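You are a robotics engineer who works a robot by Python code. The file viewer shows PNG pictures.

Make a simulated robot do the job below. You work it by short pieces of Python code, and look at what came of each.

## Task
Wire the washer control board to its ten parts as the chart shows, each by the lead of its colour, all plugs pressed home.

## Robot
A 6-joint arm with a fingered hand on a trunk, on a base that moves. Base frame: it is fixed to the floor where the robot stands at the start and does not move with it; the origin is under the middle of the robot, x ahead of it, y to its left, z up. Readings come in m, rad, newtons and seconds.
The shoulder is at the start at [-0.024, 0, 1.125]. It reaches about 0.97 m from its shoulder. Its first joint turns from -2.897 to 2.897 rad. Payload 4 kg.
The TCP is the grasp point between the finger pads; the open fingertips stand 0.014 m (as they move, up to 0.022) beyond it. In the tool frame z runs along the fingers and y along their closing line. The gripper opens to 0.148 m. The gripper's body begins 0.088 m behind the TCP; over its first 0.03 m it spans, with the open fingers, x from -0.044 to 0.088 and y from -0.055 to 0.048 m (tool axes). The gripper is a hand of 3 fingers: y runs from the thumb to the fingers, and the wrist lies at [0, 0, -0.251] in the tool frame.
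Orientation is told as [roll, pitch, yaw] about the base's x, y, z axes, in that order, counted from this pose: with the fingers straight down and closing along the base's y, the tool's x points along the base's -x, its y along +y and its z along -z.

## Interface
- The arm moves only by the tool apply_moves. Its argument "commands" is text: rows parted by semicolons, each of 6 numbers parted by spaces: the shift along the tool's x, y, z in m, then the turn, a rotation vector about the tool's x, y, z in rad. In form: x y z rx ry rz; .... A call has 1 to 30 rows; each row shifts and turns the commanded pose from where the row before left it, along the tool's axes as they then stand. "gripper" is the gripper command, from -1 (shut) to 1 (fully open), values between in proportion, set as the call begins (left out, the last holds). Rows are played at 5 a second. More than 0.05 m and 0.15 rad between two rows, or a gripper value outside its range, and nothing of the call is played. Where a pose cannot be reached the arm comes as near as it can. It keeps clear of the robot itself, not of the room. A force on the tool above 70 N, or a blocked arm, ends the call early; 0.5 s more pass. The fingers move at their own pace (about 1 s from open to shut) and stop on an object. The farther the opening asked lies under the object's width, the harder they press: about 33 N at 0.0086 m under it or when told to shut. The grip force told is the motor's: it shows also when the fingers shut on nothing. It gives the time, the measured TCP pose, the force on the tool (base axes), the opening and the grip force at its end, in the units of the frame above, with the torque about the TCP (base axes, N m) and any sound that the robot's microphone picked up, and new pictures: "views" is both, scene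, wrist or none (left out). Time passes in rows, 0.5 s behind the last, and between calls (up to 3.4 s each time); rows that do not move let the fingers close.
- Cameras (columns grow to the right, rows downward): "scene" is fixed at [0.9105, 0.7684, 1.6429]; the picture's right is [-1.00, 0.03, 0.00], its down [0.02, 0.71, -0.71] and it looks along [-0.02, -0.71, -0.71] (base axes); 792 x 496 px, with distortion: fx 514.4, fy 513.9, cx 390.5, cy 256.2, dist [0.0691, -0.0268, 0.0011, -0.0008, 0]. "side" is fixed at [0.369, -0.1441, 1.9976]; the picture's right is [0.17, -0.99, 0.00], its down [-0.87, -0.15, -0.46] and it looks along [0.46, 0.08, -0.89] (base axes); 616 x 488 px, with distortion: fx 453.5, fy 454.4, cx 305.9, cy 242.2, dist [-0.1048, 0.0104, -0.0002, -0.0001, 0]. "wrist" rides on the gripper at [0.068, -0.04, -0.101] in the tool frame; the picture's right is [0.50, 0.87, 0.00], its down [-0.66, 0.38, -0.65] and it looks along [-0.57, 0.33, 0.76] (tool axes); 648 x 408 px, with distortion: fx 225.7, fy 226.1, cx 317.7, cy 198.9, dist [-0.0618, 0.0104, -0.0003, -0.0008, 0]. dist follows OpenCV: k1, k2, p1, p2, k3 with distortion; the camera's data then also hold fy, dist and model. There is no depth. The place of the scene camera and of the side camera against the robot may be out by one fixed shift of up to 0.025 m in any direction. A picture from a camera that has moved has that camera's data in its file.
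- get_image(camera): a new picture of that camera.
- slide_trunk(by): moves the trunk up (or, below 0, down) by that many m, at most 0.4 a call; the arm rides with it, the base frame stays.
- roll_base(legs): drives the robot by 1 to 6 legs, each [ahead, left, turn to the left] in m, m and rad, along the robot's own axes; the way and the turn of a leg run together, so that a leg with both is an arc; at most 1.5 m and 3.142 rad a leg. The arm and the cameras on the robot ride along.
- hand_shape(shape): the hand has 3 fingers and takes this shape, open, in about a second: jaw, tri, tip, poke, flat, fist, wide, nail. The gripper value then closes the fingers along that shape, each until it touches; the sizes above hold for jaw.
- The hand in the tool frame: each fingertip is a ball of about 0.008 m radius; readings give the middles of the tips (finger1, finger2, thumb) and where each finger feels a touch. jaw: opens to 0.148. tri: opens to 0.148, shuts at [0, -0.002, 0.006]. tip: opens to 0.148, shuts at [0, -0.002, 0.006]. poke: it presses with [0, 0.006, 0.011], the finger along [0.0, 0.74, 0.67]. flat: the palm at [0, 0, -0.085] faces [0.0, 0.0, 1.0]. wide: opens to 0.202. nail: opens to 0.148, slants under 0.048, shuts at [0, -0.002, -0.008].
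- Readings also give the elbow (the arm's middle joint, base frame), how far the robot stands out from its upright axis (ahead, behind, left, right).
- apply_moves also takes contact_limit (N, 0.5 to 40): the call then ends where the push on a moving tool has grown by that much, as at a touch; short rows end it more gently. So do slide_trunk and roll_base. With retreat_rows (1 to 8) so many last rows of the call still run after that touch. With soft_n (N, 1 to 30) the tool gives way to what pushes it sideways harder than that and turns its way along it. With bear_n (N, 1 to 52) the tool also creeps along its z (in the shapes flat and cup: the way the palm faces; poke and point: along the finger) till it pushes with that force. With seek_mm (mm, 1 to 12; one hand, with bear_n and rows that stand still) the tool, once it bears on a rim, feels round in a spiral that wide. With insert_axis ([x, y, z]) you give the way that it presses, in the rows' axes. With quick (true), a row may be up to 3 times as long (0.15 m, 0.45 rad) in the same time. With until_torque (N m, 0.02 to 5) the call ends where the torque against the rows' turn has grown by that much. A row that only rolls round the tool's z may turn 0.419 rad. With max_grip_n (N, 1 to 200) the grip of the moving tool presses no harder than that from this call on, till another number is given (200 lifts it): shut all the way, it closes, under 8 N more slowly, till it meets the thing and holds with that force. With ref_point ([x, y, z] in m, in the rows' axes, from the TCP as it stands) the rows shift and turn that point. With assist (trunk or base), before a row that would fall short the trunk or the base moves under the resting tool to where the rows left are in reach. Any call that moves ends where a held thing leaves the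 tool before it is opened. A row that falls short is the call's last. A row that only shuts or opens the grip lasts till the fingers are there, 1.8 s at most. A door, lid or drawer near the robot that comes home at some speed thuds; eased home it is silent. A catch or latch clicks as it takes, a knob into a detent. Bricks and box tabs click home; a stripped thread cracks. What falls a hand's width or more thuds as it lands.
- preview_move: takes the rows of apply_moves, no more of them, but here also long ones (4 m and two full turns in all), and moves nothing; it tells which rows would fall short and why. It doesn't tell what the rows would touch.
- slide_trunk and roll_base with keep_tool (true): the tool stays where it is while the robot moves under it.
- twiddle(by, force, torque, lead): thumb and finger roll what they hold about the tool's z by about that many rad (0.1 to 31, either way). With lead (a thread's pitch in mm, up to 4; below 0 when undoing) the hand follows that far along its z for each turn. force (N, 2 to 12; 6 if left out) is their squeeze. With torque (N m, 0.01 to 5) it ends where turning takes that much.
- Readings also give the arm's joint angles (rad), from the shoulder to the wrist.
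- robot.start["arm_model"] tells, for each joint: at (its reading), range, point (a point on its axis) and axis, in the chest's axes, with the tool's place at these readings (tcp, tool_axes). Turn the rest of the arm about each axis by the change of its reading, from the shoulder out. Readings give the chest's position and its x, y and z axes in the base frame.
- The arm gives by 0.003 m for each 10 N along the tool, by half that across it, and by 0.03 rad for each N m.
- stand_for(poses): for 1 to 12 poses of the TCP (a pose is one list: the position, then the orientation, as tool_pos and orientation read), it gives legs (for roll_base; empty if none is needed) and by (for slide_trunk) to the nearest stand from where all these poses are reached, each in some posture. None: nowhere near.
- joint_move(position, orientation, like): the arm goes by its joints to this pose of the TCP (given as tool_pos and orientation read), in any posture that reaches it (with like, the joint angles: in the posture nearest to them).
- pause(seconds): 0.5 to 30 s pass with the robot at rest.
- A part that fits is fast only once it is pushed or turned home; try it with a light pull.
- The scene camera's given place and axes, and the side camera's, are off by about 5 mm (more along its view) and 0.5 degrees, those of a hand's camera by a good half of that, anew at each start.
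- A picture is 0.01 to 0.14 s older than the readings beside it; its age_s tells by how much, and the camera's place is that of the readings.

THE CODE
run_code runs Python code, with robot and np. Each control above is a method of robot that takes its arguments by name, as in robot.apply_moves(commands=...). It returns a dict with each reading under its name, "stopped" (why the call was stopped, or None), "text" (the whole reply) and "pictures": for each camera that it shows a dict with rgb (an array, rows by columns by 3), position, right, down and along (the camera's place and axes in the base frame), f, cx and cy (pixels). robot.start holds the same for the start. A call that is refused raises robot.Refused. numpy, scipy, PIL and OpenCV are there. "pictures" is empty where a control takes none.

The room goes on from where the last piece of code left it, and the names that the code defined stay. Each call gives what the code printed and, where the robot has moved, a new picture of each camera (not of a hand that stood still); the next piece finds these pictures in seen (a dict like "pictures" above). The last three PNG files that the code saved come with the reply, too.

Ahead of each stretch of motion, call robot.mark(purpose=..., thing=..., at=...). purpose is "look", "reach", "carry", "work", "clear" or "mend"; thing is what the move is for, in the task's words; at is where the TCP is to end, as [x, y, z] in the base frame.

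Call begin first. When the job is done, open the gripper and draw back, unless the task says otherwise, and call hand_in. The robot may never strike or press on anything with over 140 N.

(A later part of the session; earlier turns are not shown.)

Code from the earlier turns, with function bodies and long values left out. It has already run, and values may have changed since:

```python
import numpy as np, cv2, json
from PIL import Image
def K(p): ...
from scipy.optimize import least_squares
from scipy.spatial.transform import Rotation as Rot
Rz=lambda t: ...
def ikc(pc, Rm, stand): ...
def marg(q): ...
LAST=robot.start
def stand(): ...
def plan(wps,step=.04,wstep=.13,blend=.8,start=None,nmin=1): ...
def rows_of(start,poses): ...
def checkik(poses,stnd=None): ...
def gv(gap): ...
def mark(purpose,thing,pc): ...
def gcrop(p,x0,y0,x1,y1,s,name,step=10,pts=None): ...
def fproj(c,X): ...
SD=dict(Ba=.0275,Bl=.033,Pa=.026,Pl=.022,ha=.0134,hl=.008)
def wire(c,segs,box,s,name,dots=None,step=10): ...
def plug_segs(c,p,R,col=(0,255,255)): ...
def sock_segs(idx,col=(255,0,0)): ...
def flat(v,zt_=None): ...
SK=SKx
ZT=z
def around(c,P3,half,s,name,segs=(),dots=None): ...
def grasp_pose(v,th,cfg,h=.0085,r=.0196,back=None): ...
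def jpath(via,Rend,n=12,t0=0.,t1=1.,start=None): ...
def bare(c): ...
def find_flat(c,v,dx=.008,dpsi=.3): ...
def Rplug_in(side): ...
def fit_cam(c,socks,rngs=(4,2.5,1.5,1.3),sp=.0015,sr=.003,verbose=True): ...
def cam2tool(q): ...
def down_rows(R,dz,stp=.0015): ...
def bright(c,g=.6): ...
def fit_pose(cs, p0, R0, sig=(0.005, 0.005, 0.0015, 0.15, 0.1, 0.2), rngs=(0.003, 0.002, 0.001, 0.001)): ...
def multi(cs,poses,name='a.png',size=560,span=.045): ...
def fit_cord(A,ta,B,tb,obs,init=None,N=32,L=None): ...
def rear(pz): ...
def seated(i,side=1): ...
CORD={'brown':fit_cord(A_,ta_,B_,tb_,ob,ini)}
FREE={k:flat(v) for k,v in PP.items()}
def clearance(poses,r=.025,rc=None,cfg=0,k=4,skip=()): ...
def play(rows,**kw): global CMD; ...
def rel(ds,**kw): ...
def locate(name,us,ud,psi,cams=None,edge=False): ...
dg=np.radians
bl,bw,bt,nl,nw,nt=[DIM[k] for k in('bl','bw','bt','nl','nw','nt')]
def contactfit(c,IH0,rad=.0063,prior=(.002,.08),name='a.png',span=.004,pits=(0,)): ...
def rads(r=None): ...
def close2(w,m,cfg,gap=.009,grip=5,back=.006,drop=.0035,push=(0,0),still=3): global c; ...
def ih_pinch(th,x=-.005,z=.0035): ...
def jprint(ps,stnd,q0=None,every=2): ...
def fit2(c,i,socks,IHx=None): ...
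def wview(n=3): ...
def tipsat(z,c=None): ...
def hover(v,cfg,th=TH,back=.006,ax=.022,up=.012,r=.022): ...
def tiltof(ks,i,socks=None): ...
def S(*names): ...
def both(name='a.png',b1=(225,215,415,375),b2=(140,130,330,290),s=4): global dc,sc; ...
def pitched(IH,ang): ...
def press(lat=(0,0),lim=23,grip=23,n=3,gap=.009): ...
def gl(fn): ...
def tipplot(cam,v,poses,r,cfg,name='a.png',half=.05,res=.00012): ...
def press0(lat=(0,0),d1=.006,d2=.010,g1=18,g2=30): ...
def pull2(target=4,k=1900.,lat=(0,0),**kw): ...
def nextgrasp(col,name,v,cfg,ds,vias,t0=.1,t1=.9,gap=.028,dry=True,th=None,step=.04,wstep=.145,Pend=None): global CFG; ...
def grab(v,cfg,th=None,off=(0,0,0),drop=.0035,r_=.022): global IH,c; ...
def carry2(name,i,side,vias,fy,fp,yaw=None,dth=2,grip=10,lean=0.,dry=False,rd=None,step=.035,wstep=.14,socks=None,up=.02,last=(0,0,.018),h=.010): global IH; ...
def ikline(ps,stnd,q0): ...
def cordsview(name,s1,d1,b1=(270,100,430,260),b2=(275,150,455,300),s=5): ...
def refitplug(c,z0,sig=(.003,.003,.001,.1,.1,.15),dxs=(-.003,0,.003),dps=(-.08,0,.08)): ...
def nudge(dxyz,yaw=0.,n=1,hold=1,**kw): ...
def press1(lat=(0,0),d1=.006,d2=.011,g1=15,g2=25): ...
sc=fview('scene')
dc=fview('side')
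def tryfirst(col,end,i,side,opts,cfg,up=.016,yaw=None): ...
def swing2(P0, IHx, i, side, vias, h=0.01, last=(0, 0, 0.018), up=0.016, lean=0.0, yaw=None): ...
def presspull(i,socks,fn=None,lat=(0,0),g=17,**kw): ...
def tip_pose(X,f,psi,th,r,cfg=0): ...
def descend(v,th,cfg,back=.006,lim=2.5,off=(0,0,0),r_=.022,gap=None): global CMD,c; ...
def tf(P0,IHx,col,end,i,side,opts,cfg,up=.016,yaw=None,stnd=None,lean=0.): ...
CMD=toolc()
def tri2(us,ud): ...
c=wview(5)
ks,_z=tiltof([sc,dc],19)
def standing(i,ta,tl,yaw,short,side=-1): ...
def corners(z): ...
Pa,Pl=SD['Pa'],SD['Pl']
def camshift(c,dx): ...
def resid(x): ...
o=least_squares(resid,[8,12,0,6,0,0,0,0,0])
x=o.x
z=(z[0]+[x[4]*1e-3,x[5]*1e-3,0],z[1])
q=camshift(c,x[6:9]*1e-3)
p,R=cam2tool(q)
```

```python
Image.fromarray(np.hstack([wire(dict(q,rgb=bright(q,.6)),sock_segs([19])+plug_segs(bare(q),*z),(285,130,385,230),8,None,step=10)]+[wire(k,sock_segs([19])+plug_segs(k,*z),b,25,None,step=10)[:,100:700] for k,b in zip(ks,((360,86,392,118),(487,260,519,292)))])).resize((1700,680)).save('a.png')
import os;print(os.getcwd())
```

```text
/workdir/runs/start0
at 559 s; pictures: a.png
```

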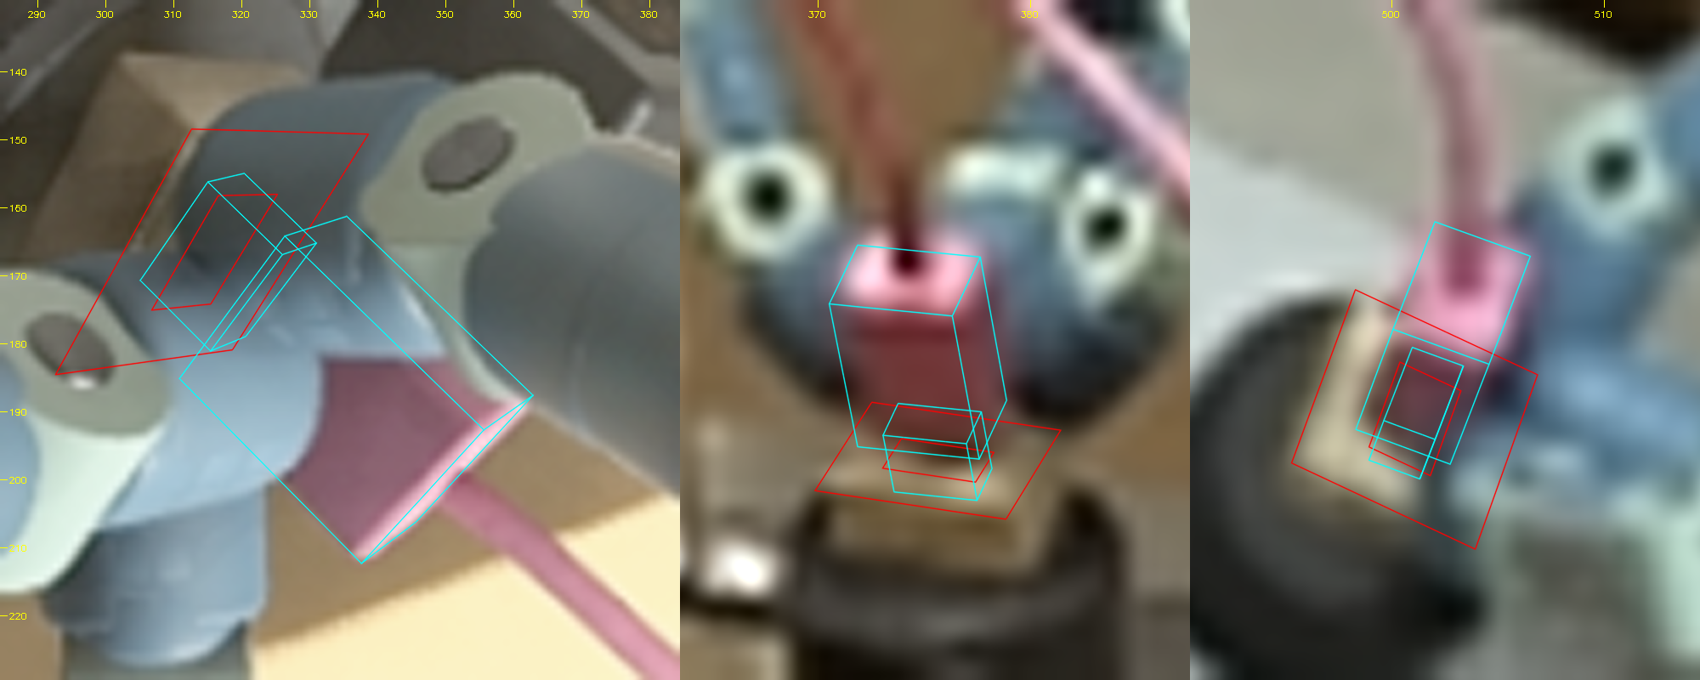

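```python
CMD=cam2tool(q);p,R=CMD
Q1=Rot.from_rotvec([dg(-4),0,0]).as_matrix();print((Q1@R)[:,2],R[:,2])
ps=[(p+[0,-.004,.001],Rot.from_rotvec([dg(-2),0,0]).as_matrix()@R),(p+[0,-.009,.004],Q1@R)]
print(checkik(ps))
r=play(rows_of(CMD,ps),gripper=gv(.011),max_grip_n=4);print(rads())
p,R=CMD;ps=[(p+[0,0,.004],Rot.from_rotvec([dg(-4),0,0]).as_matrix()@R),(p+[0,.001,.009],Rot.from_rotvec([dg(-8),0,0]).as_matrix()@R)]
r=play(rows_of(CMD,ps)+[np.zeros(6)],gripper=gv(.03),max_grip_n=10);print(rads())
c=wview(5);q=fit2(c,19,[18,19]);gcrop(dict(c,rgb=bright(c,.6)),280,120,380,220,9,'c.png',10)
both('b.png',b1=(355,80,405,130),b2=(475,250,525,300),s=14)
```

```text
[-0.0466  0.6107 -0.7905] [-0.0466  0.6643 -0.746 ]
margin 0.37 reach 0.715 jump 0.03
t 563.5 tcp [ 0.1531 -0.4698  0.922 ] F [ 1.3  0.2 -0.2] gap 0.0106 grip 0.0 |  | 
    stops so far: 1
    off command mm [-1.2  0.1 -1.1]
r [13.2 12.8 17.1] touch []
t 564.3 tcp [ 0.1556 -0.4686  0.9333] F [-0.2  0.5  0.4] gap 0.0284 grip 0.0 |  | 
    stops so far: 1
    off command mm [1.3 0.2 1.2]
r [22.5 22.  23.2] touch []
socket fit mm [-1.7 -2.7  1.3] n 36 rms 0.33
at 564 s; pictures: scene, wrist, side, c.png, b.png
```

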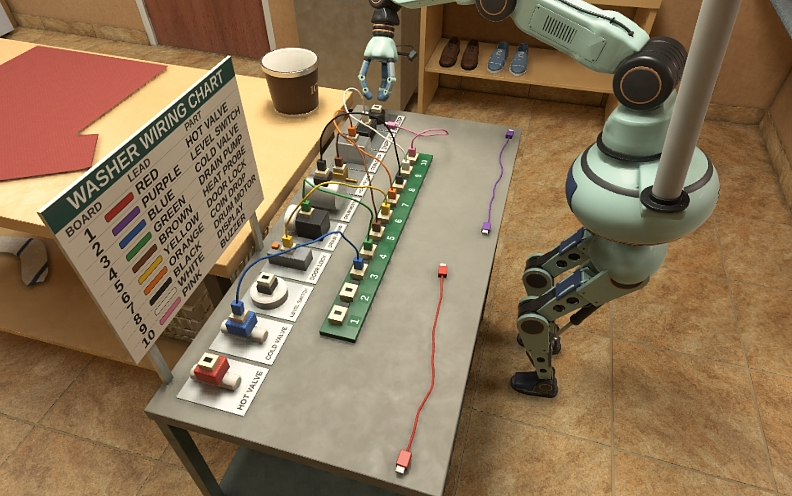

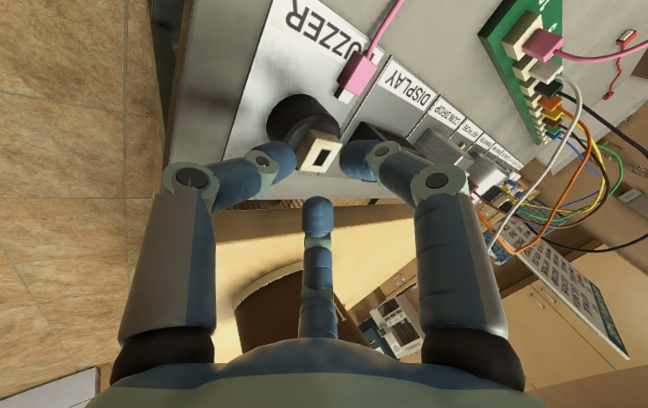

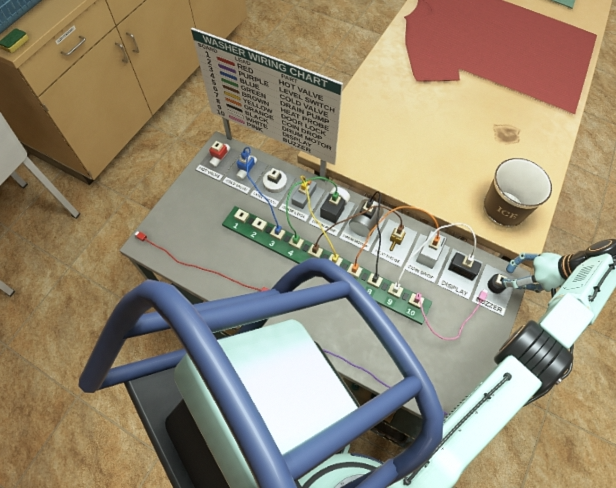

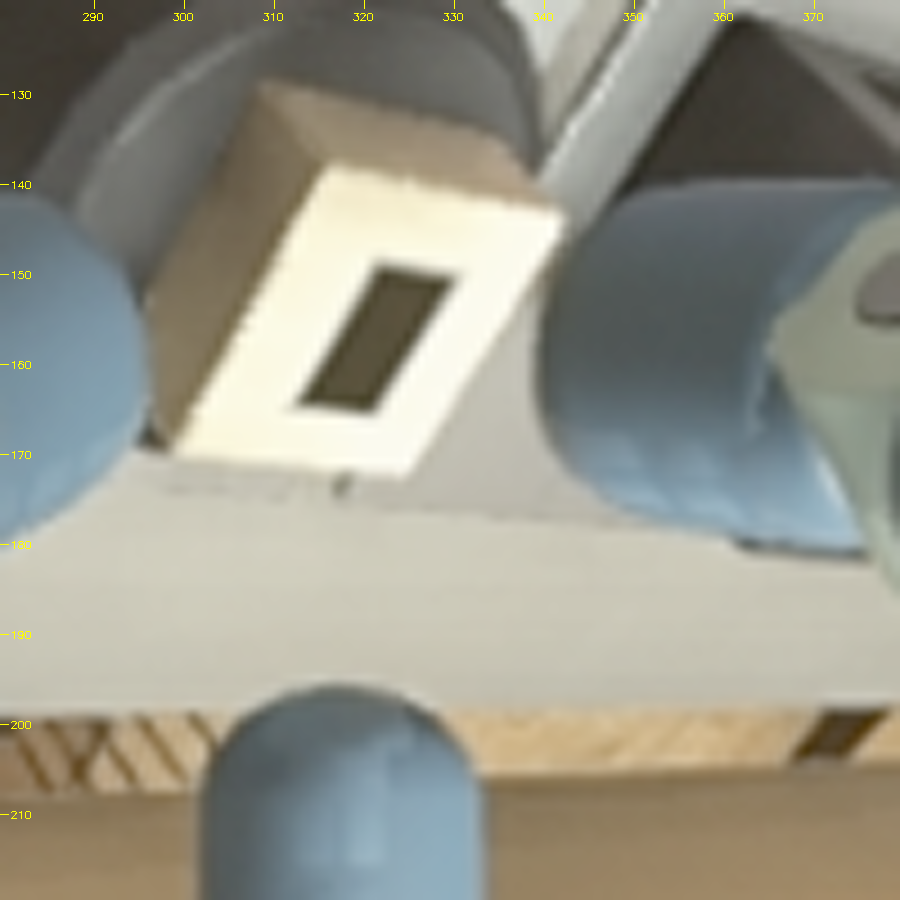

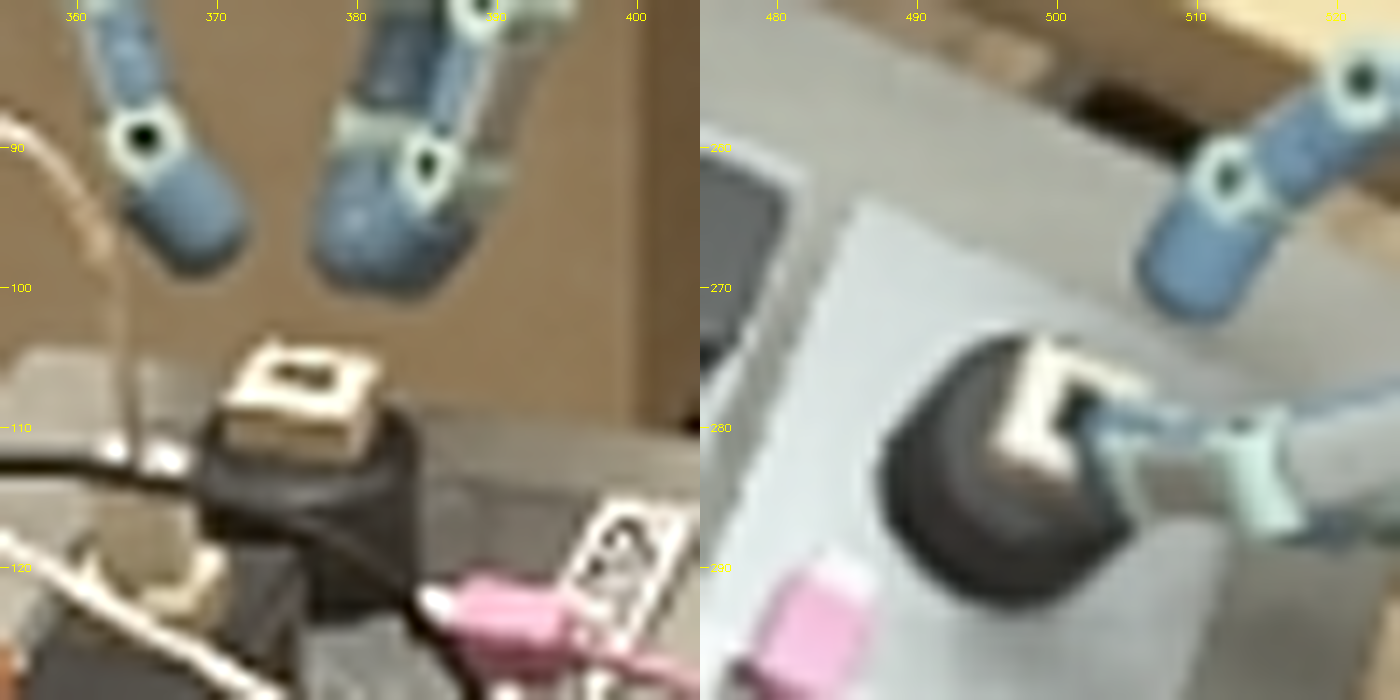

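```python
both('b.png',b1=(360,100,460,170),b2=(405,275,505,345),s=8)
v=locate('pinkL',(390.5,122.5),(482.8,294.0),dg(3));print(v,np.degrees(v[2]))
w=find_flat(q,v,dx=.005,dpsi=.15);around(q,flat(w)[0],50,7,'c.png',plug_segs(q,*flat(w)))
print(np.round(np.array(LAST['joint angles']),2))
for cfg in (0,1):
  for th in (45,50,55):
    P=grasp_pose(w,dg(th),cfg,h=.0088,r=.022,back=.006);sv=CORD.pop('pink',None)
    print(cfg,th,checkik([P]),[np.round(x,2).tolist() for x in ikc(*P,stand())[0]][:1],clearance([P],r=.0215,cfg=cfg,k=4,skip=('pinkL','table')))
```

```text
top at [ 0.1034 -0.4237  0.0179]
pose [ 0.1023 -0.4239  0.0092] nose dir [ 0.9835 -0.1811 -0.0001] psi -0.182 width dir [ 0.1809  0.9826 -0.0424] rms 0.70
[ 0.1023 -0.4239 -0.1821] -10.431627556655457
flat [ 0.1013 -0.4239 -0.0621] moved [-0.001  0.     0.12 ]
[ 0.35  1.08  0.    0.7   0.51  1.5  -2.  ]
0 45 margin -0.05 reach 0.427 jump 1.98 [[0.14, 0.61, 0.0, 2.09, 3.0, 0.48, 0.08]] [((3.4, 0, 25), 'part19'), ((15.5, 0, 26), 'sock19'), ((33.2, 0, 12), 'part18'), ((56.7, 0, 28), 'sock18')]
0 50 margin -0.08 reach 0.415 jump 2.14 [[0.14, 0.64, 0.0, 2.13, 3.03, 0.64, 0.06]] [((5.5, 0, 24), 'part19'), ((17.6, 0, 24), 'sock19'), ((33.2, 0, 12), 'part18'), ((57.8, 0, 28), 'sock18')]
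0 55 margin -0.10 reach 0.404 jump 2.29 [[0.14, 0.67, 0.0, 2.17, 3.04, 0.79, 0.04]] [((7.8, 0, 24), 'part19'), ((19.7, 0, 24), 'sock19'), ((33.2, 0, 12), 'part18'), ((58.8, 0, 24), 'sock18')]
1 45 margin -0.14 reach 0.427 jump 2.49 [[0.14, 0.61, 0.0, 2.09, 3.0, 0.48, -2.01]] [((3.4, 0, 1), 'part19'), ((15.5, 0, 2), 'sock19'), ((33.2, 0, 24), 'part18'), ((56.7, 0, 4), 'sock18')]
1 50 margin -0.16 reach 0.415 jump 2.51 [[0.14, 0.64, 0.0, 2.13, 3.02, 0.64, -2.03]] [((5.5, 0, 0), 'part19'), ((17.6, 0, 0), 'sock19'), ((33.2, 0, 24), 'part18'), ((57.8, 0, 4), 'sock18')]
1 55 margin -0.18 reach 0.404 jump 2.53 [[0.14, 0.67, 0.0, 2.17, 3.04, 0.79, -2.05]] [((7.8, 0, 0), 'part19'), ((19.7, 0, 0), 'sock19'), ((33.2, 0, 24), 'part18'), ((58.8, 0, 0), 'sock18')]
at 564 s; pictures: b.png, a.png, c.png
```

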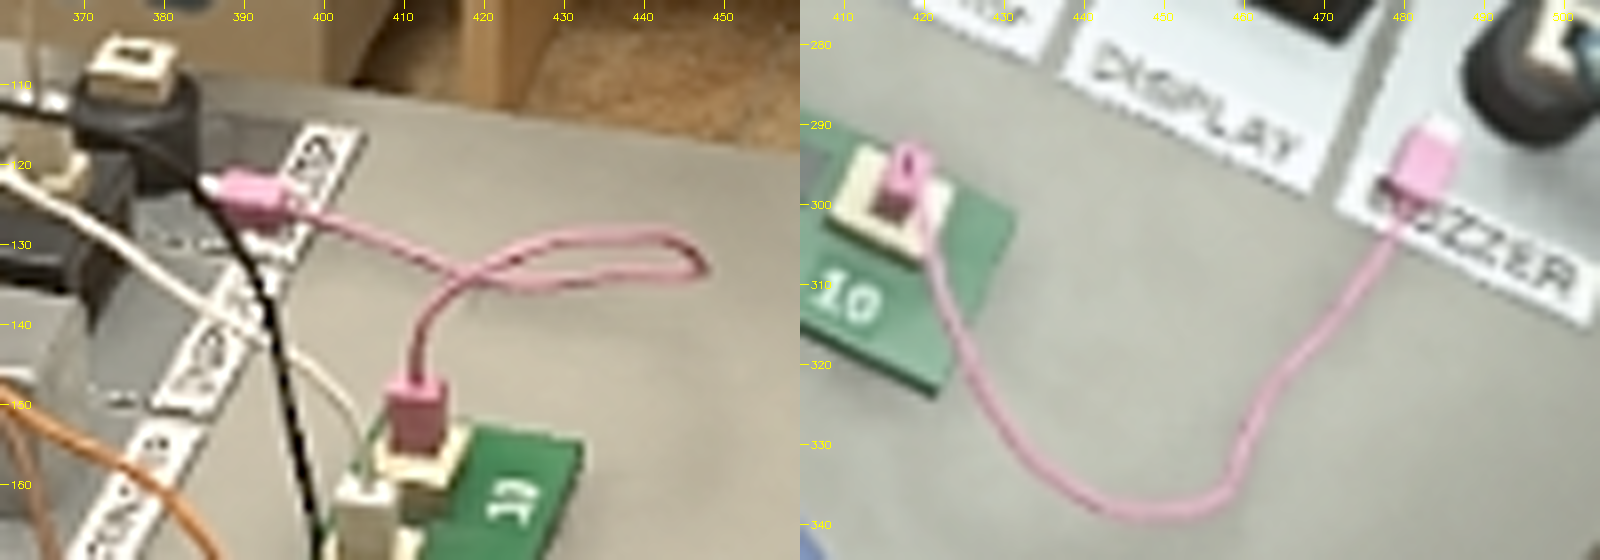

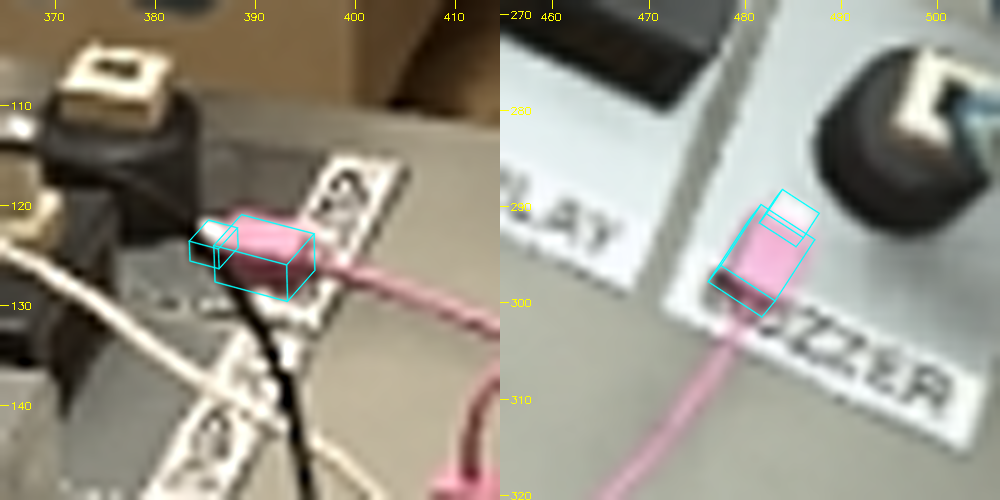

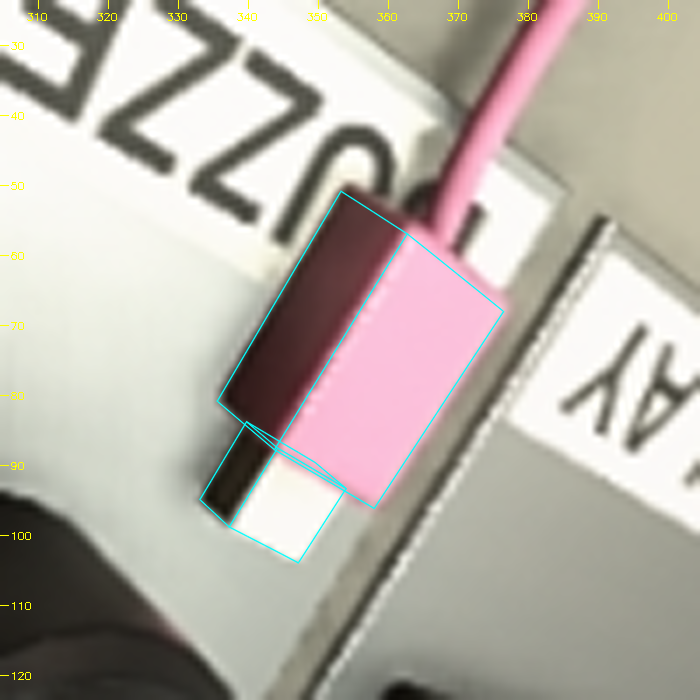

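```python
ks=[fit_cam(k,[18,19,9],sp=.002,sr=.004,verbose=False) for k in (sc,dc)]
z=flat(w);z=fit_pose([q]+ks,z[0]+[0,0,.002],z[1],sig=(.003,.003,.003,.06,.04,.15),rngs=(.002,.001,.001))
multi([q]+ks,[z],'a.png',550,.06)
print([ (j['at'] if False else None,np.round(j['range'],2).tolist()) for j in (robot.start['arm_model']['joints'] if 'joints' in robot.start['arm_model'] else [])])
w=np.array([z[0][0],z[0][1],np.arctan2(z[1][1,0],z[1][0,0])]);PZ=z[0][2]-ZT-bt/2;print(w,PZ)
for ps_ in(-3,2,6,10):
  for th in (46,50,54):
    P=grasp_pose([w[0],w[1],dg(ps_)],dg(th),0,h=.0088+PZ,r=.022,back=.006)
    s=ikc(*P,stand())[0];print(ps_,th,[(np.round(x,2).tolist(),round(marg(x),2)) for x in s])
S('marg','fit_cord','flat','find_flat')
```

```text
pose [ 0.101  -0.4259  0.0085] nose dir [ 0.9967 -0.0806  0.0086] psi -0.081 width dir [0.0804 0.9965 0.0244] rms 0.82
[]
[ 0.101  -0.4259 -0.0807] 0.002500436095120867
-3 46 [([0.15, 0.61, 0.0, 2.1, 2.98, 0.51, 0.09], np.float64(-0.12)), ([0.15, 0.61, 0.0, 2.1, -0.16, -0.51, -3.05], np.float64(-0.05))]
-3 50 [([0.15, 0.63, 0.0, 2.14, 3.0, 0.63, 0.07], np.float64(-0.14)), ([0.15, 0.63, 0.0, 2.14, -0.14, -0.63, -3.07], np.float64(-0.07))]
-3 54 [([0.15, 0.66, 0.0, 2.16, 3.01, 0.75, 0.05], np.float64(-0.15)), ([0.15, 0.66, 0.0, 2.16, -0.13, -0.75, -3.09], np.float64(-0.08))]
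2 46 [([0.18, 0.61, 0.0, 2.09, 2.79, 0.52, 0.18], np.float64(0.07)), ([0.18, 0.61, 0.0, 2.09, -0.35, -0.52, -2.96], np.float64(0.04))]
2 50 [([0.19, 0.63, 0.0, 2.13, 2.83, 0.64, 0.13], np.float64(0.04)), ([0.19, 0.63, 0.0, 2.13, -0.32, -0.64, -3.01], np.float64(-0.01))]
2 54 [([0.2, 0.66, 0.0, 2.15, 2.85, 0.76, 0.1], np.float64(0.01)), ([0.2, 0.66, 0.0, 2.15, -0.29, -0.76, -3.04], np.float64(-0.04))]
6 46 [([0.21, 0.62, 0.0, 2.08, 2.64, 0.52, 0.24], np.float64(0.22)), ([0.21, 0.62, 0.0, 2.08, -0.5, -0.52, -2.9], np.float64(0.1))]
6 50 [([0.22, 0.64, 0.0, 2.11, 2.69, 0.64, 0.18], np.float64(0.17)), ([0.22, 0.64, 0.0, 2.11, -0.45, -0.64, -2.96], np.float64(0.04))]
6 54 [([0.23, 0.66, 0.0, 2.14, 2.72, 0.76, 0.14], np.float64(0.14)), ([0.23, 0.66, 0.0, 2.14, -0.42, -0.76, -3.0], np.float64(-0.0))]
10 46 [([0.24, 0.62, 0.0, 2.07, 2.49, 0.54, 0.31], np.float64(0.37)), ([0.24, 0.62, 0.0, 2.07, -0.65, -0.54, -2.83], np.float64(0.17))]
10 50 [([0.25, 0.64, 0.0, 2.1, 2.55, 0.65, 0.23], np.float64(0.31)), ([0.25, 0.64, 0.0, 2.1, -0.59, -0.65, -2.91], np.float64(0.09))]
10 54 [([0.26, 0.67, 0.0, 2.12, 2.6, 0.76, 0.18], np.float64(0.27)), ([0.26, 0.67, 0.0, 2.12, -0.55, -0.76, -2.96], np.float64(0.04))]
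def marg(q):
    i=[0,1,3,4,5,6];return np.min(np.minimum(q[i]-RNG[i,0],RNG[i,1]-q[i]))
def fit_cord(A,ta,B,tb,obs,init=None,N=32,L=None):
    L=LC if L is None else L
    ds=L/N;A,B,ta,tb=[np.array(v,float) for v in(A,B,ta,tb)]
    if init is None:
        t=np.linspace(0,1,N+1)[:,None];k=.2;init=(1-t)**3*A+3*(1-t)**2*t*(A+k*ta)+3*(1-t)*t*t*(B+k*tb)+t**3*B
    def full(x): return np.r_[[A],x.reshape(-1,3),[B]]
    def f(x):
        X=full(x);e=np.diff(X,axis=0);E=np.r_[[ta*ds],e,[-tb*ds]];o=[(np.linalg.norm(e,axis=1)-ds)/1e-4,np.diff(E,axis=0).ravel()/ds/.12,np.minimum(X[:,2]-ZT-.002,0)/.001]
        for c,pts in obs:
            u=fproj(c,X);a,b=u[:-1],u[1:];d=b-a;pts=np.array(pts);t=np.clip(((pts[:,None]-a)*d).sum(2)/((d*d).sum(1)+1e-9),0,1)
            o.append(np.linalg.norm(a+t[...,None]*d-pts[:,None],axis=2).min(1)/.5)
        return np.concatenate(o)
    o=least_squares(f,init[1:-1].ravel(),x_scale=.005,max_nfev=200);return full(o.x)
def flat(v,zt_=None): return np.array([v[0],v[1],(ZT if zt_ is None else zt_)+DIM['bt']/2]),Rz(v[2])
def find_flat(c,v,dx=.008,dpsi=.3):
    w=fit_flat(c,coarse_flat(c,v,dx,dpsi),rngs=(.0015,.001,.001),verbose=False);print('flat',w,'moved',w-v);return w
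at 564 s; pictures: a.png
```

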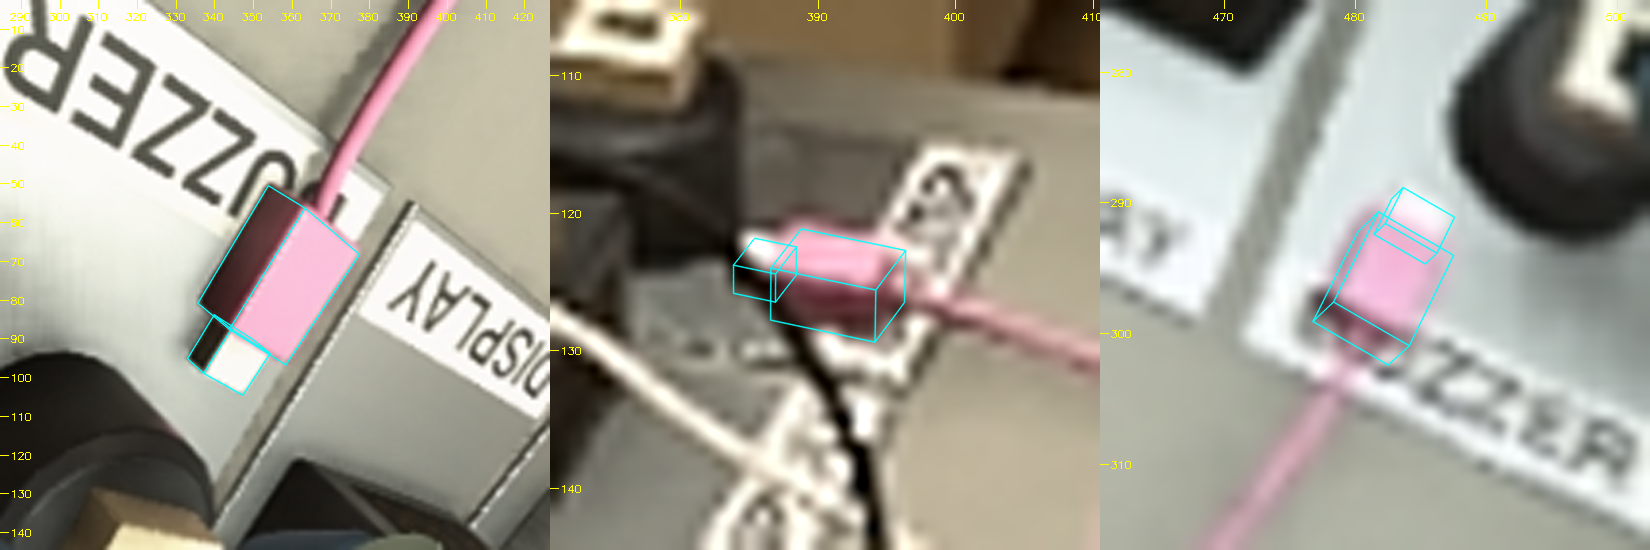

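```python
zp=flat(w,ZT+PZ);FREE['pinkL']=zp
A=rear(seated(9))[0];B,tb=rear(zp)
tt=np.linspace(0,1,25)[:,None];kp=np.array([A,A+[-.03,-.02,.05],[-.1,-.35,ZT+.05],[-.09,-.41,ZT+.01],[0,-.41,ZT+.004],B]);ini=np.array([np.interp(tt[:,0],[0,.15,.42,.58,.8,1],kp[:,k]) for k in range(3)]).T
CORD['pink']=fit_cord(A,[0,0,1],B,tb,[(sc,[(412,140),(420,133),(432,129.3),(443,129.3),(448,133),(440,134.3),(425,135.3),(415,133),(403,128)]),(dc,[(421,303),(425,317),(432,330),(444,338),(456,337),(461,327),(467,318),(476,306)])],init=ini,N=24)
print(np.round(CORD['pink'][::2]-[0,0,ZT],3).tolist())
THW=dg(48);vh=np.array([w[0],w[1],dg(5)])
hv=hover(vh,0,th=THW,ax=.018,up=.013);hv=(hv[0]+[0,0,PZ],hv[1])
CMD=cam2tool(q)
wps=jpath([np.array([.13,-.46,ZT+.095]),hv[0]+[0,0,.02],hv[0]],hv[1],t0=0,t1=.85,start=CMD)
s0,ps=plan(wps,.03,.14,.8,start=CMD);print(len(ps),checkik(ps),clearance(ps,r=.022,cfg=0,k=6));_=jprint(ps,stand())
```

```text
[[0.0, -0.27, 0.048], [-0.004, -0.269, 0.08], [-0.028, -0.276, 0.099], [-0.054, -0.293, 0.099], [-0.072, -0.317, 0.087], [-0.078, -0.342, 0.068], [-0.072, -0.366, 0.048], [-0.058, -0.388, 0.03], [-0.034, -0.402, 0.015], [-0.004, -0.405, 0.006], [0.027, -0.411, 0.005], [0.058, -0.419, 0.007], [0.089, -0.425, 0.008]]
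32 margin 0.19 reach 0.701 jump 0.11 [((16.6, 3, 24), 'sock19'), ((16.9, 31, 12), 'pinkL'), ((19.3, 1, 24), 'part19'), ((21.4, 31, 12), 'cord pink'), ((27.7, 31, 0), 'table'), ((43.4, 31, 24), 'part18')]
[ 0.151 -0.471  0.077] [ 0.37  1.07  0.    0.72  0.55  1.5  -1.97] 0.51
[ 0.146 -0.468  0.081] [ 0.42  1.01  0.    0.88  0.71  1.43 -1.86] 0.57
[ 0.141 -0.466  0.086] [ 0.46  0.98  0.    1.01  0.86  1.39 -1.74] 0.61
[ 0.136 -0.463  0.09 ] [ 0.49  0.94  0.    1.15  1.    1.35 -1.62] 0.65
[ 0.131 -0.461  0.094] [ 0.51  0.9   0.    1.29  1.14  1.31 -1.5 ] 0.69
[ 0.126 -0.457  0.093] [ 0.52  0.88  0.    1.42  1.28  1.28 -1.38] 0.73
[ 0.122 -0.454  0.09 ] [ 0.53  0.85  0.    1.54  1.42  1.24 -1.26] 0.77
[ 0.117 -0.451  0.088] [ 0.53  0.82  0.    1.66  1.56  1.2  -1.13] 0.81
[ 0.113 -0.448  0.085] [ 0.52  0.79  0.    1.78  1.7   1.16 -0.99] 0.79
[ 0.108 -0.444  0.082] [ 0.5   0.75  0.    1.88  1.84  1.12 -0.85] 0.69
[ 0.104 -0.441  0.08 ] [ 0.47  0.71  0.    1.97  1.98  1.06 -0.69] 0.59
[ 0.1   -0.438  0.077] [ 0.43  0.67  0.    2.05  2.13  1.   -0.52] 0.51
[ 0.095 -0.435  0.075] [ 0.38  0.62  0.    2.12  2.27  0.91 -0.33] 0.45
[ 0.091 -0.432  0.072] [ 0.33  0.58  0.    2.16  2.4   0.81 -0.14] 0.41
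[ 0.087 -0.429  0.07 ] [0.27 0.53 0.   2.18 2.53 0.68 0.06] 0.33
[ 0.085 -0.427  0.061] [0.22 0.51 0.   2.16 2.65 0.54 0.25] 0.21
[ 0.085 -0.427  0.049] [0.22 0.55 0.   2.16 2.67 0.56 0.22] 0.19
at 564 s; pictures: none, as the robot has not moved
```

```python
import contextlib
@contextlib.contextmanager
def onplate(dz):
    global ZT
    z0=ZT;ZT=z0+dz
    try: yield
    finally: ZT=z0
wps=jpath([np.array([.13,-.46,ZT+.095]),hv[0]+[0,0,.02],hv[0]],hv[1],t0=0,t1=.85,start=CMD,n=6)
s0,ps=plan(wps,.03,.147,.8,start=CMD);print(len(ps),checkik(ps),clearance(ps,r=.022,cfg=0,k=3))
mark('mend','pink lead, pick its plug up again',hv[0]);r=play(rows_of(CMD,ps)+[np.zeros(6)]*2,gripper=gv(.027))
c=wview()
with onplate(PZ):
    w2=find_flat(c,w,dx=.005,dpsi=.1);around(c,flat(w2)[0],70,6,'a.png',plug_segs(c,*flat(w2)))
q=fit2(c,19,[18,19]);print(rads(),np.round(LAST['joint angles'],2))
```

```text
31 margin 0.19 reach 0.701 jump 0.12 [((16.7, 3, 24), 'sock19'), ((16.9, 30, 12), 'pinkL'), ((19.3, 1, 24), 'part19')]
t 571.3 tcp [ 0.0871 -0.4255  0.9057] F [-0.1  0.3  0.1] gap 0.0265 grip 0.0 |  | 
    stops so far: 1
    off command mm [ 2.5  1.8 -2.6]
flat [ 0.1025 -0.4259 -0.0681] moved [ 0.0015 -0.      0.0126]
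socket fit mm [-3.1 -0.7  2.4] n 88 rms 0.40
r [21.5 21.7 22.7] touch [] [0.2  0.55 0.   2.15 2.7  0.56 0.21]
at 571 s; pictures: scene, wrist, side, a.png
```

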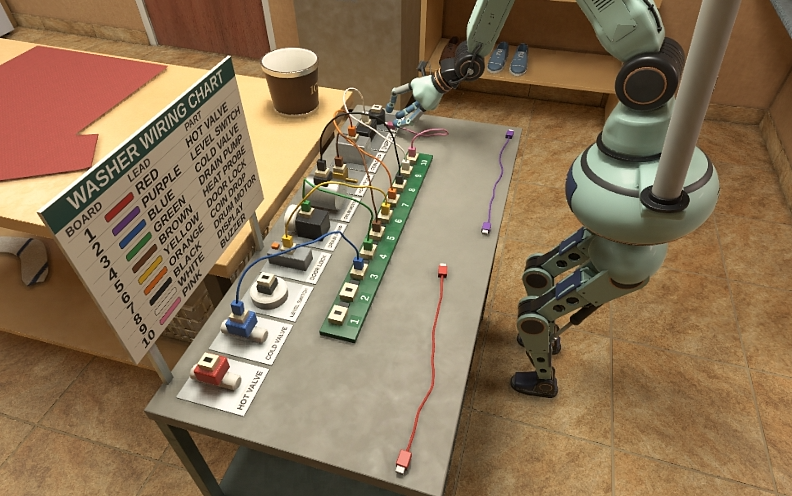

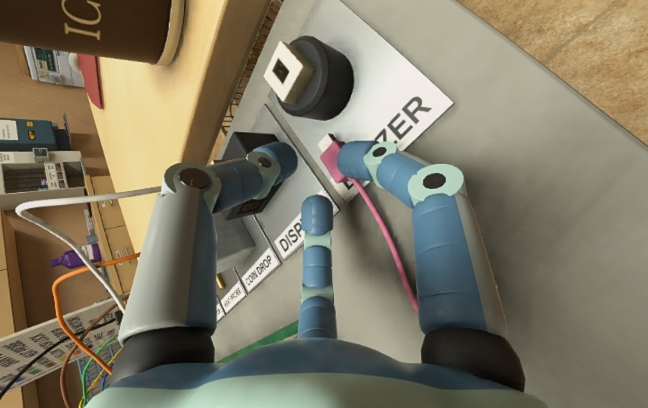

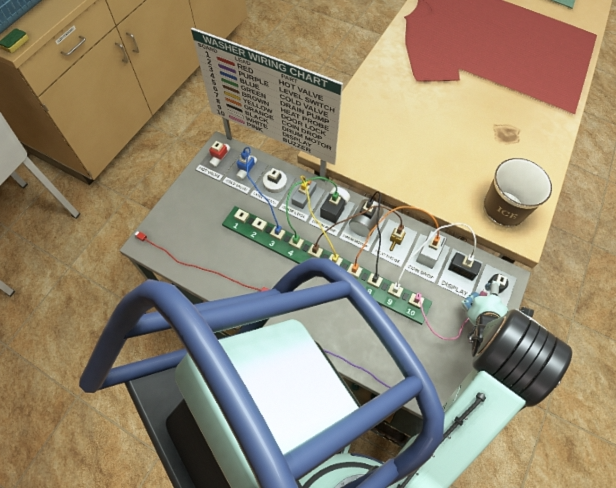

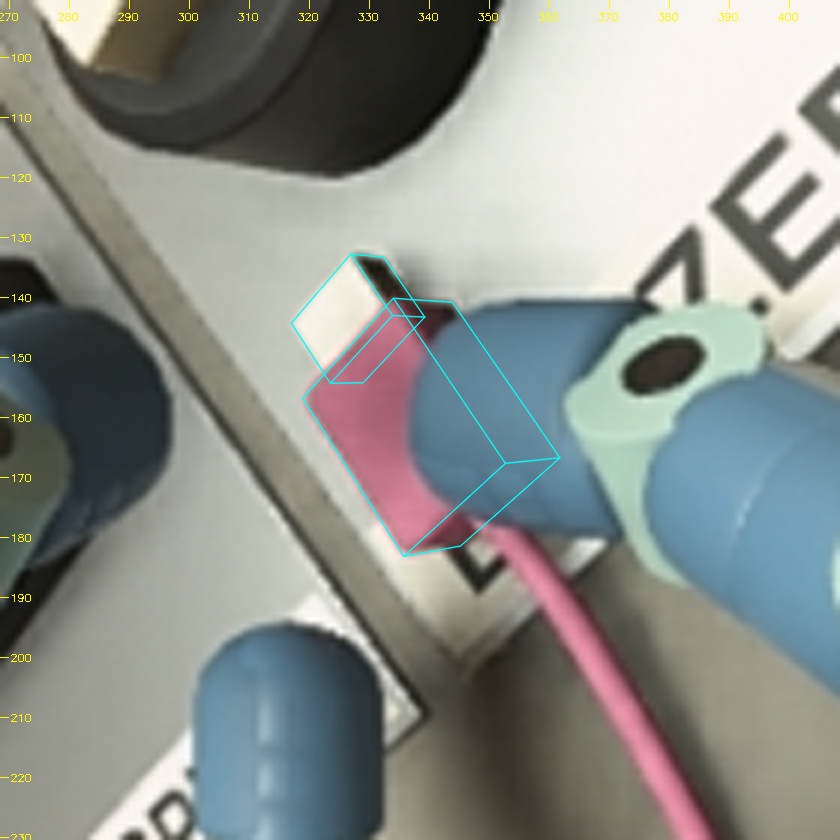

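```python
with onplate(PZ):
    w2=find_flat(q,w,dx=.005,dpsi=.1)
    CMD=cam2tool(q);pg,Rg=grasp_pose(np.array([w2[0],w2[1]-.0003,dg(4.5)]),THW,0,h=.0088,r=.0218,back=.0058)
s0,a=plan([(pg+[0,0,.0105],Rg)],step=.008,start=CMD);print(checkik(a+[(pg,Rg)]))
r=play(rows_of(s0,a)+down_rows(Rg,.013,.0022),contact_limit=2.5)
c=wview();q=fit2(c,19,[18,19])
with onplate(PZ):
    w3=find_flat(q,w2,dx=.004,dpsi=.1);zz=flat(w3)
m=np.array(tipsat(zz,q))[[0,1]]*1e-3;print(np.round(m*1e3,1),rads());around(q,zz[0],55,7,'a.png',plug_segs(q,*zz))
```

```text
flat [ 0.1009 -0.4249 -0.0791] moved [-0.0001  0.001   0.0016]
margin 0.14 reach 0.424 jump 0.03
t 574.0 tcp [ 0.0989 -0.4225  0.8827] F [-1.   0.2  1.9] gap 0.0266 grip 0.0 | stopped in row 10: the force on the tool changed by as much as was ask | 
    tips [[0.0183, 0.0107, 0.0057], [-0.0179, 0.0101, 0.0055], [0.0004, -0.0227, 0.0061]] touch [[0.0188, 0.0161, 0.0123], [-0.0187, 0.0163, 0.0122], None]
    stops so far: 1
    off command mm [0. 0. 0.]
socket fit mm [-1.3 -1.4  1. ] n 87 rms 0.44
flat [ 0.1005 -0.4238 -0.1227] moved [-0.0004  0.0011 -0.0437]
[[ -2.3 -19.1   4.1]
 [ -9.2  16.5   4.6]] r [21.2 20.6 22.7] touch [1, 1, 0]
at 574 s; pictures: scene, wrist, side, a.png
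```

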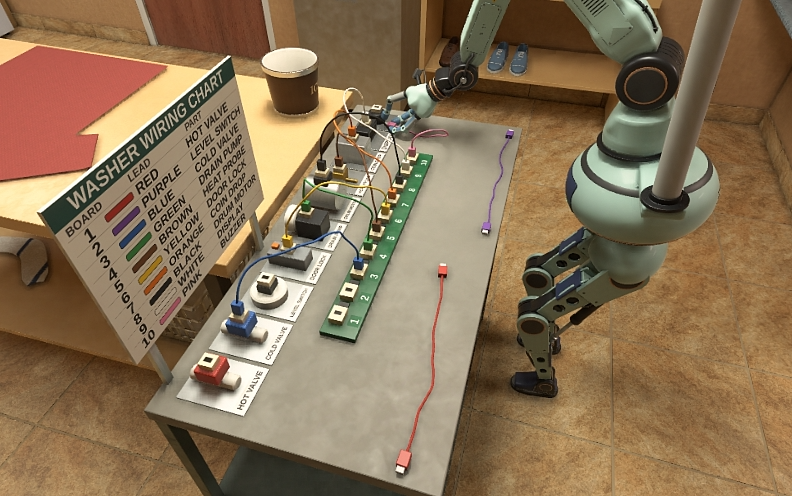

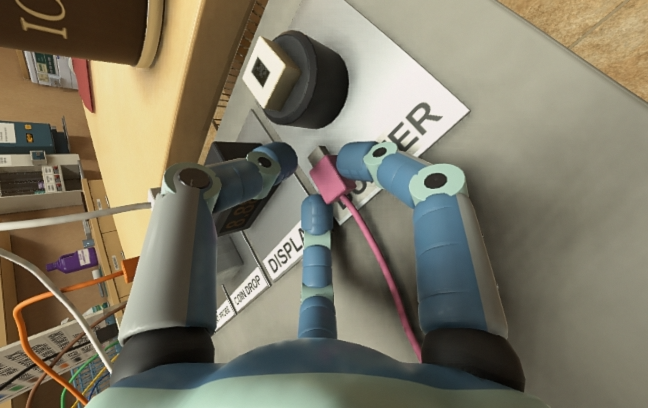

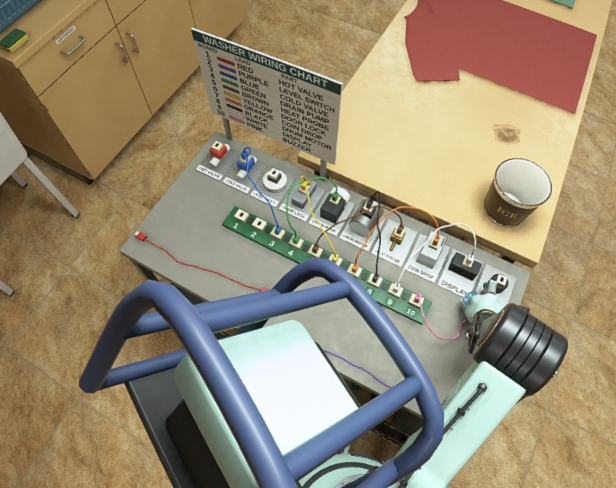

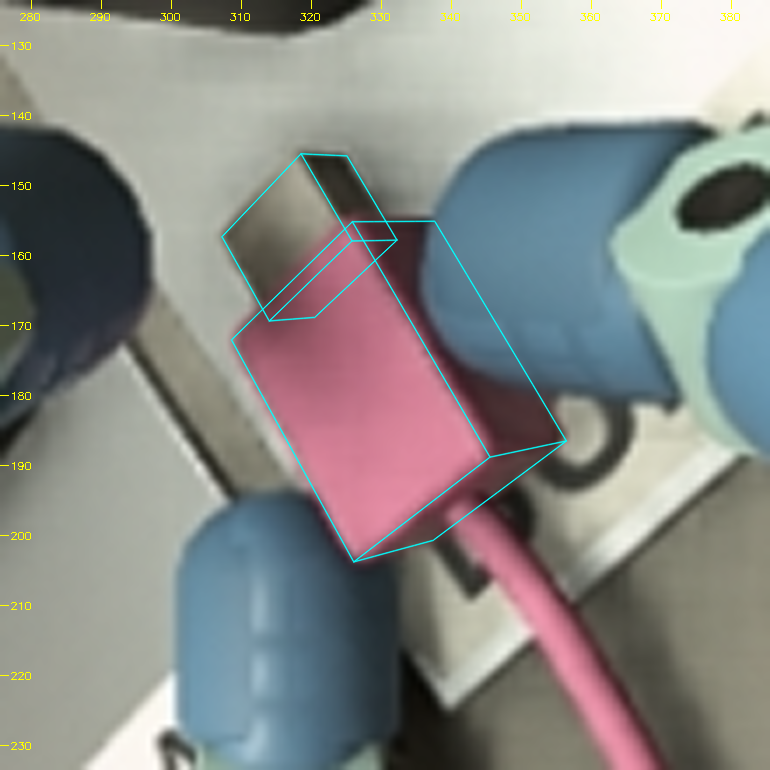

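```python
PZ=.0038
with onplate(PZ):
    w3=find_flat(q,w3,dx=.003,dpsi=.06);zz=flat(w3)
    m=np.array(tipsat(zz,q))[[0,1]]*1e-3;print(np.round(m*1e3,1))
    close2(w3,m,0,drop=.004,back=.0052)
IH=ih_pinch(THW);c=wview(4);IH=contactfit(c,IH,pits=(-.08,-.04,0,.04,.08),span=.003)
```

```text
flat [ 0.0999 -0.4246 -0.1162] moved [-0.0006 -0.0008  0.0065]
[[ -2.  -18.1   2.8]
 [ -8.7  17.4   3.3]]
t 575.2 tcp [ 0.0992 -0.4224  0.8795] F [ 0.2 -0.3  1.5] gap 0.0187 grip 4.3 |  | 
    tips [[0.0157, 0.0057, 0.0047], [-0.0138, 0.0065, 0.0046], [-0.0001, -0.0125, 0.0038]] touch [[0.011, 0.0055, 0.0064], [-0.0092, 0.0067, 0.0046], None]
    stops so far: 1
    off command mm [ 1.2 -0.3  0.8]
r [16.7 15.3 12.5] touch [1, 1, 0]
coarse [0.5 0.  1. ] 0.04 Traceback (most recent call last):
  File "code153", line 12, in contactfit
    print('coarse',np.round(best[2]*1e3,1),best[3],end=' ');return _cf(c,best[1],rad,prior,name)
                                                                   ~~~^^^^^^^^^^^^^^^^^^^^^^^^^^
  File "code178", line 14, in _cf
    o=least_squares(lambda y:np.r_[.45*robust(((fproj(t,plug_pts(S,*P_(y))[0])-u)*n).sum(1)/.7),con(y),y[:3]/prior[0],y[3:]/prior[1]],x,x_scale=[1e-3]*3+[.05]*3);x=o.x
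  File "code178", line 14, in <lambda>
    o=least_squares(lambda y:np.r_[.45*robust(((fproj(t,plug_pts(S,*P_(y))[0])-u)*n).sum(1)/.7),con(y),y[:3]/prior[0],y[3:]/prior[1]],x,x_scale=[1e-3]*3+[.05]*3);x=o.x
                                                                                                ~~~^^^
  File "code178", line 11, in con
    return np.r_[(m[a,1]+m[b,1])/2/.0005,min(s[k]-.007,0)/.001,robust(sd((tc-p_)@R_)/.0008),(m[a,2]-m[b,2])/.001,(m[a,0]-m[b,0])/.0015,((m[a,2]+m[b,2])/2-ZP[0])/ZP[1]]
           ~~~~~^^^^^^^^^^^^^^^^^^^^^^^^^^^^^^^^^^^^^^^^^^^^^^^^^^^^^^^^^^^^^^^^^^^^^^^^^^^^^^^^^^^^^^^^^^^^^^^^^^^^^^^^^^^^^^^^^^^^^^^^^^^^^^^^^^^^^^^^^^^^^^^^^^^^^^^
ValueError: all the input arrays must have same number of dimensions, but the array at index 0 has 1 dimension(s) and the array at index 5 has 2 dimension(s)
at 575 s; pictures: scene, wrist, side
```

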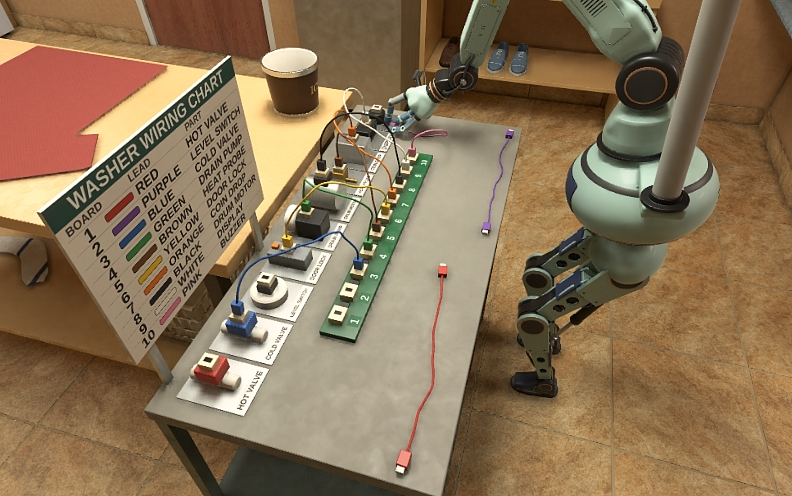

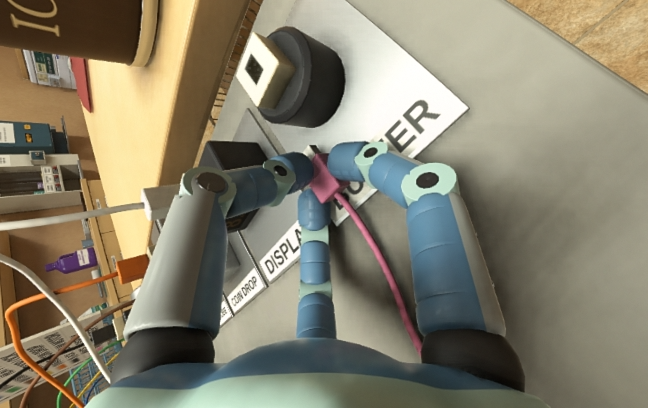

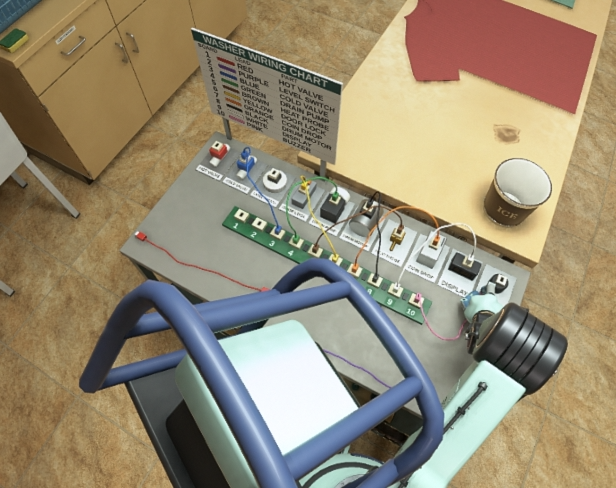

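```python
ZP=(.0028,.0006)
IH=ih_pinch(THW);IH=contactfit(c,IH,pits=(-.08,-.04,0,.04,.08),span=.003)
q=fit2(c,19,[18,19])
with onplate(PZ):
    w4=find_flat(q,w3+[0,0,.1],dx=.003,dpsi=.15);zz=flat(w4);print(np.round(np.array(tipsat(zz,q)),1))
around(q,zz[0],45,8,'b.png',plug_segs(q,*zz))
S('_cf')
```

```text
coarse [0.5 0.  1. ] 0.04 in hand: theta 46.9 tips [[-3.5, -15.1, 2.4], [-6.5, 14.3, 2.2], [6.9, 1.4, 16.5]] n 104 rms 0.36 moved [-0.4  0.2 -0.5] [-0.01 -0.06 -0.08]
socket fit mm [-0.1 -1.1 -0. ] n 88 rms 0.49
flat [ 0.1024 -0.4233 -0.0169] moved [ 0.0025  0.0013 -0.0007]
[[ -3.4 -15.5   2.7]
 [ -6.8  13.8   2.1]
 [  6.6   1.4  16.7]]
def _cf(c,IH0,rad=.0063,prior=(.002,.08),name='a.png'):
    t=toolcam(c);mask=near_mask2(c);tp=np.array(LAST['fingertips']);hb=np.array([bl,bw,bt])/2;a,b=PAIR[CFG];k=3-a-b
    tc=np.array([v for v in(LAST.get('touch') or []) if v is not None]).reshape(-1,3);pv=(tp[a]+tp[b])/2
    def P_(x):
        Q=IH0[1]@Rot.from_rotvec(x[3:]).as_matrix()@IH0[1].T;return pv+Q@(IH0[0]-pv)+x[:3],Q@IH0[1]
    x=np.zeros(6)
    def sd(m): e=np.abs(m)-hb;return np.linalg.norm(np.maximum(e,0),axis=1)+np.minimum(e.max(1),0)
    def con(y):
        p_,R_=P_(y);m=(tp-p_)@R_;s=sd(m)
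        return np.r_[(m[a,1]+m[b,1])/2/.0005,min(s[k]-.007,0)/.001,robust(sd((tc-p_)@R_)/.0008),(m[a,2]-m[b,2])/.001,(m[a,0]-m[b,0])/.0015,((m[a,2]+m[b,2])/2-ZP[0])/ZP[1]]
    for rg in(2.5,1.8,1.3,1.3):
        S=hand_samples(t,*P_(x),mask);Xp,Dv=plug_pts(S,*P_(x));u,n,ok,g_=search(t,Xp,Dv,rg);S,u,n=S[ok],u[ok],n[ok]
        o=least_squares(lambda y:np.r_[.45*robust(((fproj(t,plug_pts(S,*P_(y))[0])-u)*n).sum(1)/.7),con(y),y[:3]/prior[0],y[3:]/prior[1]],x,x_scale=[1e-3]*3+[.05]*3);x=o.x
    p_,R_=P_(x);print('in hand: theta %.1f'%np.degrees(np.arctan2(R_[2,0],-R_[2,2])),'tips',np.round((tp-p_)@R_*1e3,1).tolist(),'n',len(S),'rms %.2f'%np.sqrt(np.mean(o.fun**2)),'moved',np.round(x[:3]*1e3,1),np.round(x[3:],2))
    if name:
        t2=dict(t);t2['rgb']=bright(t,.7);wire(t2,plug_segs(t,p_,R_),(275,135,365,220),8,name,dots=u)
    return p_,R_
at 575 s; pictures: a.png, b.png
```

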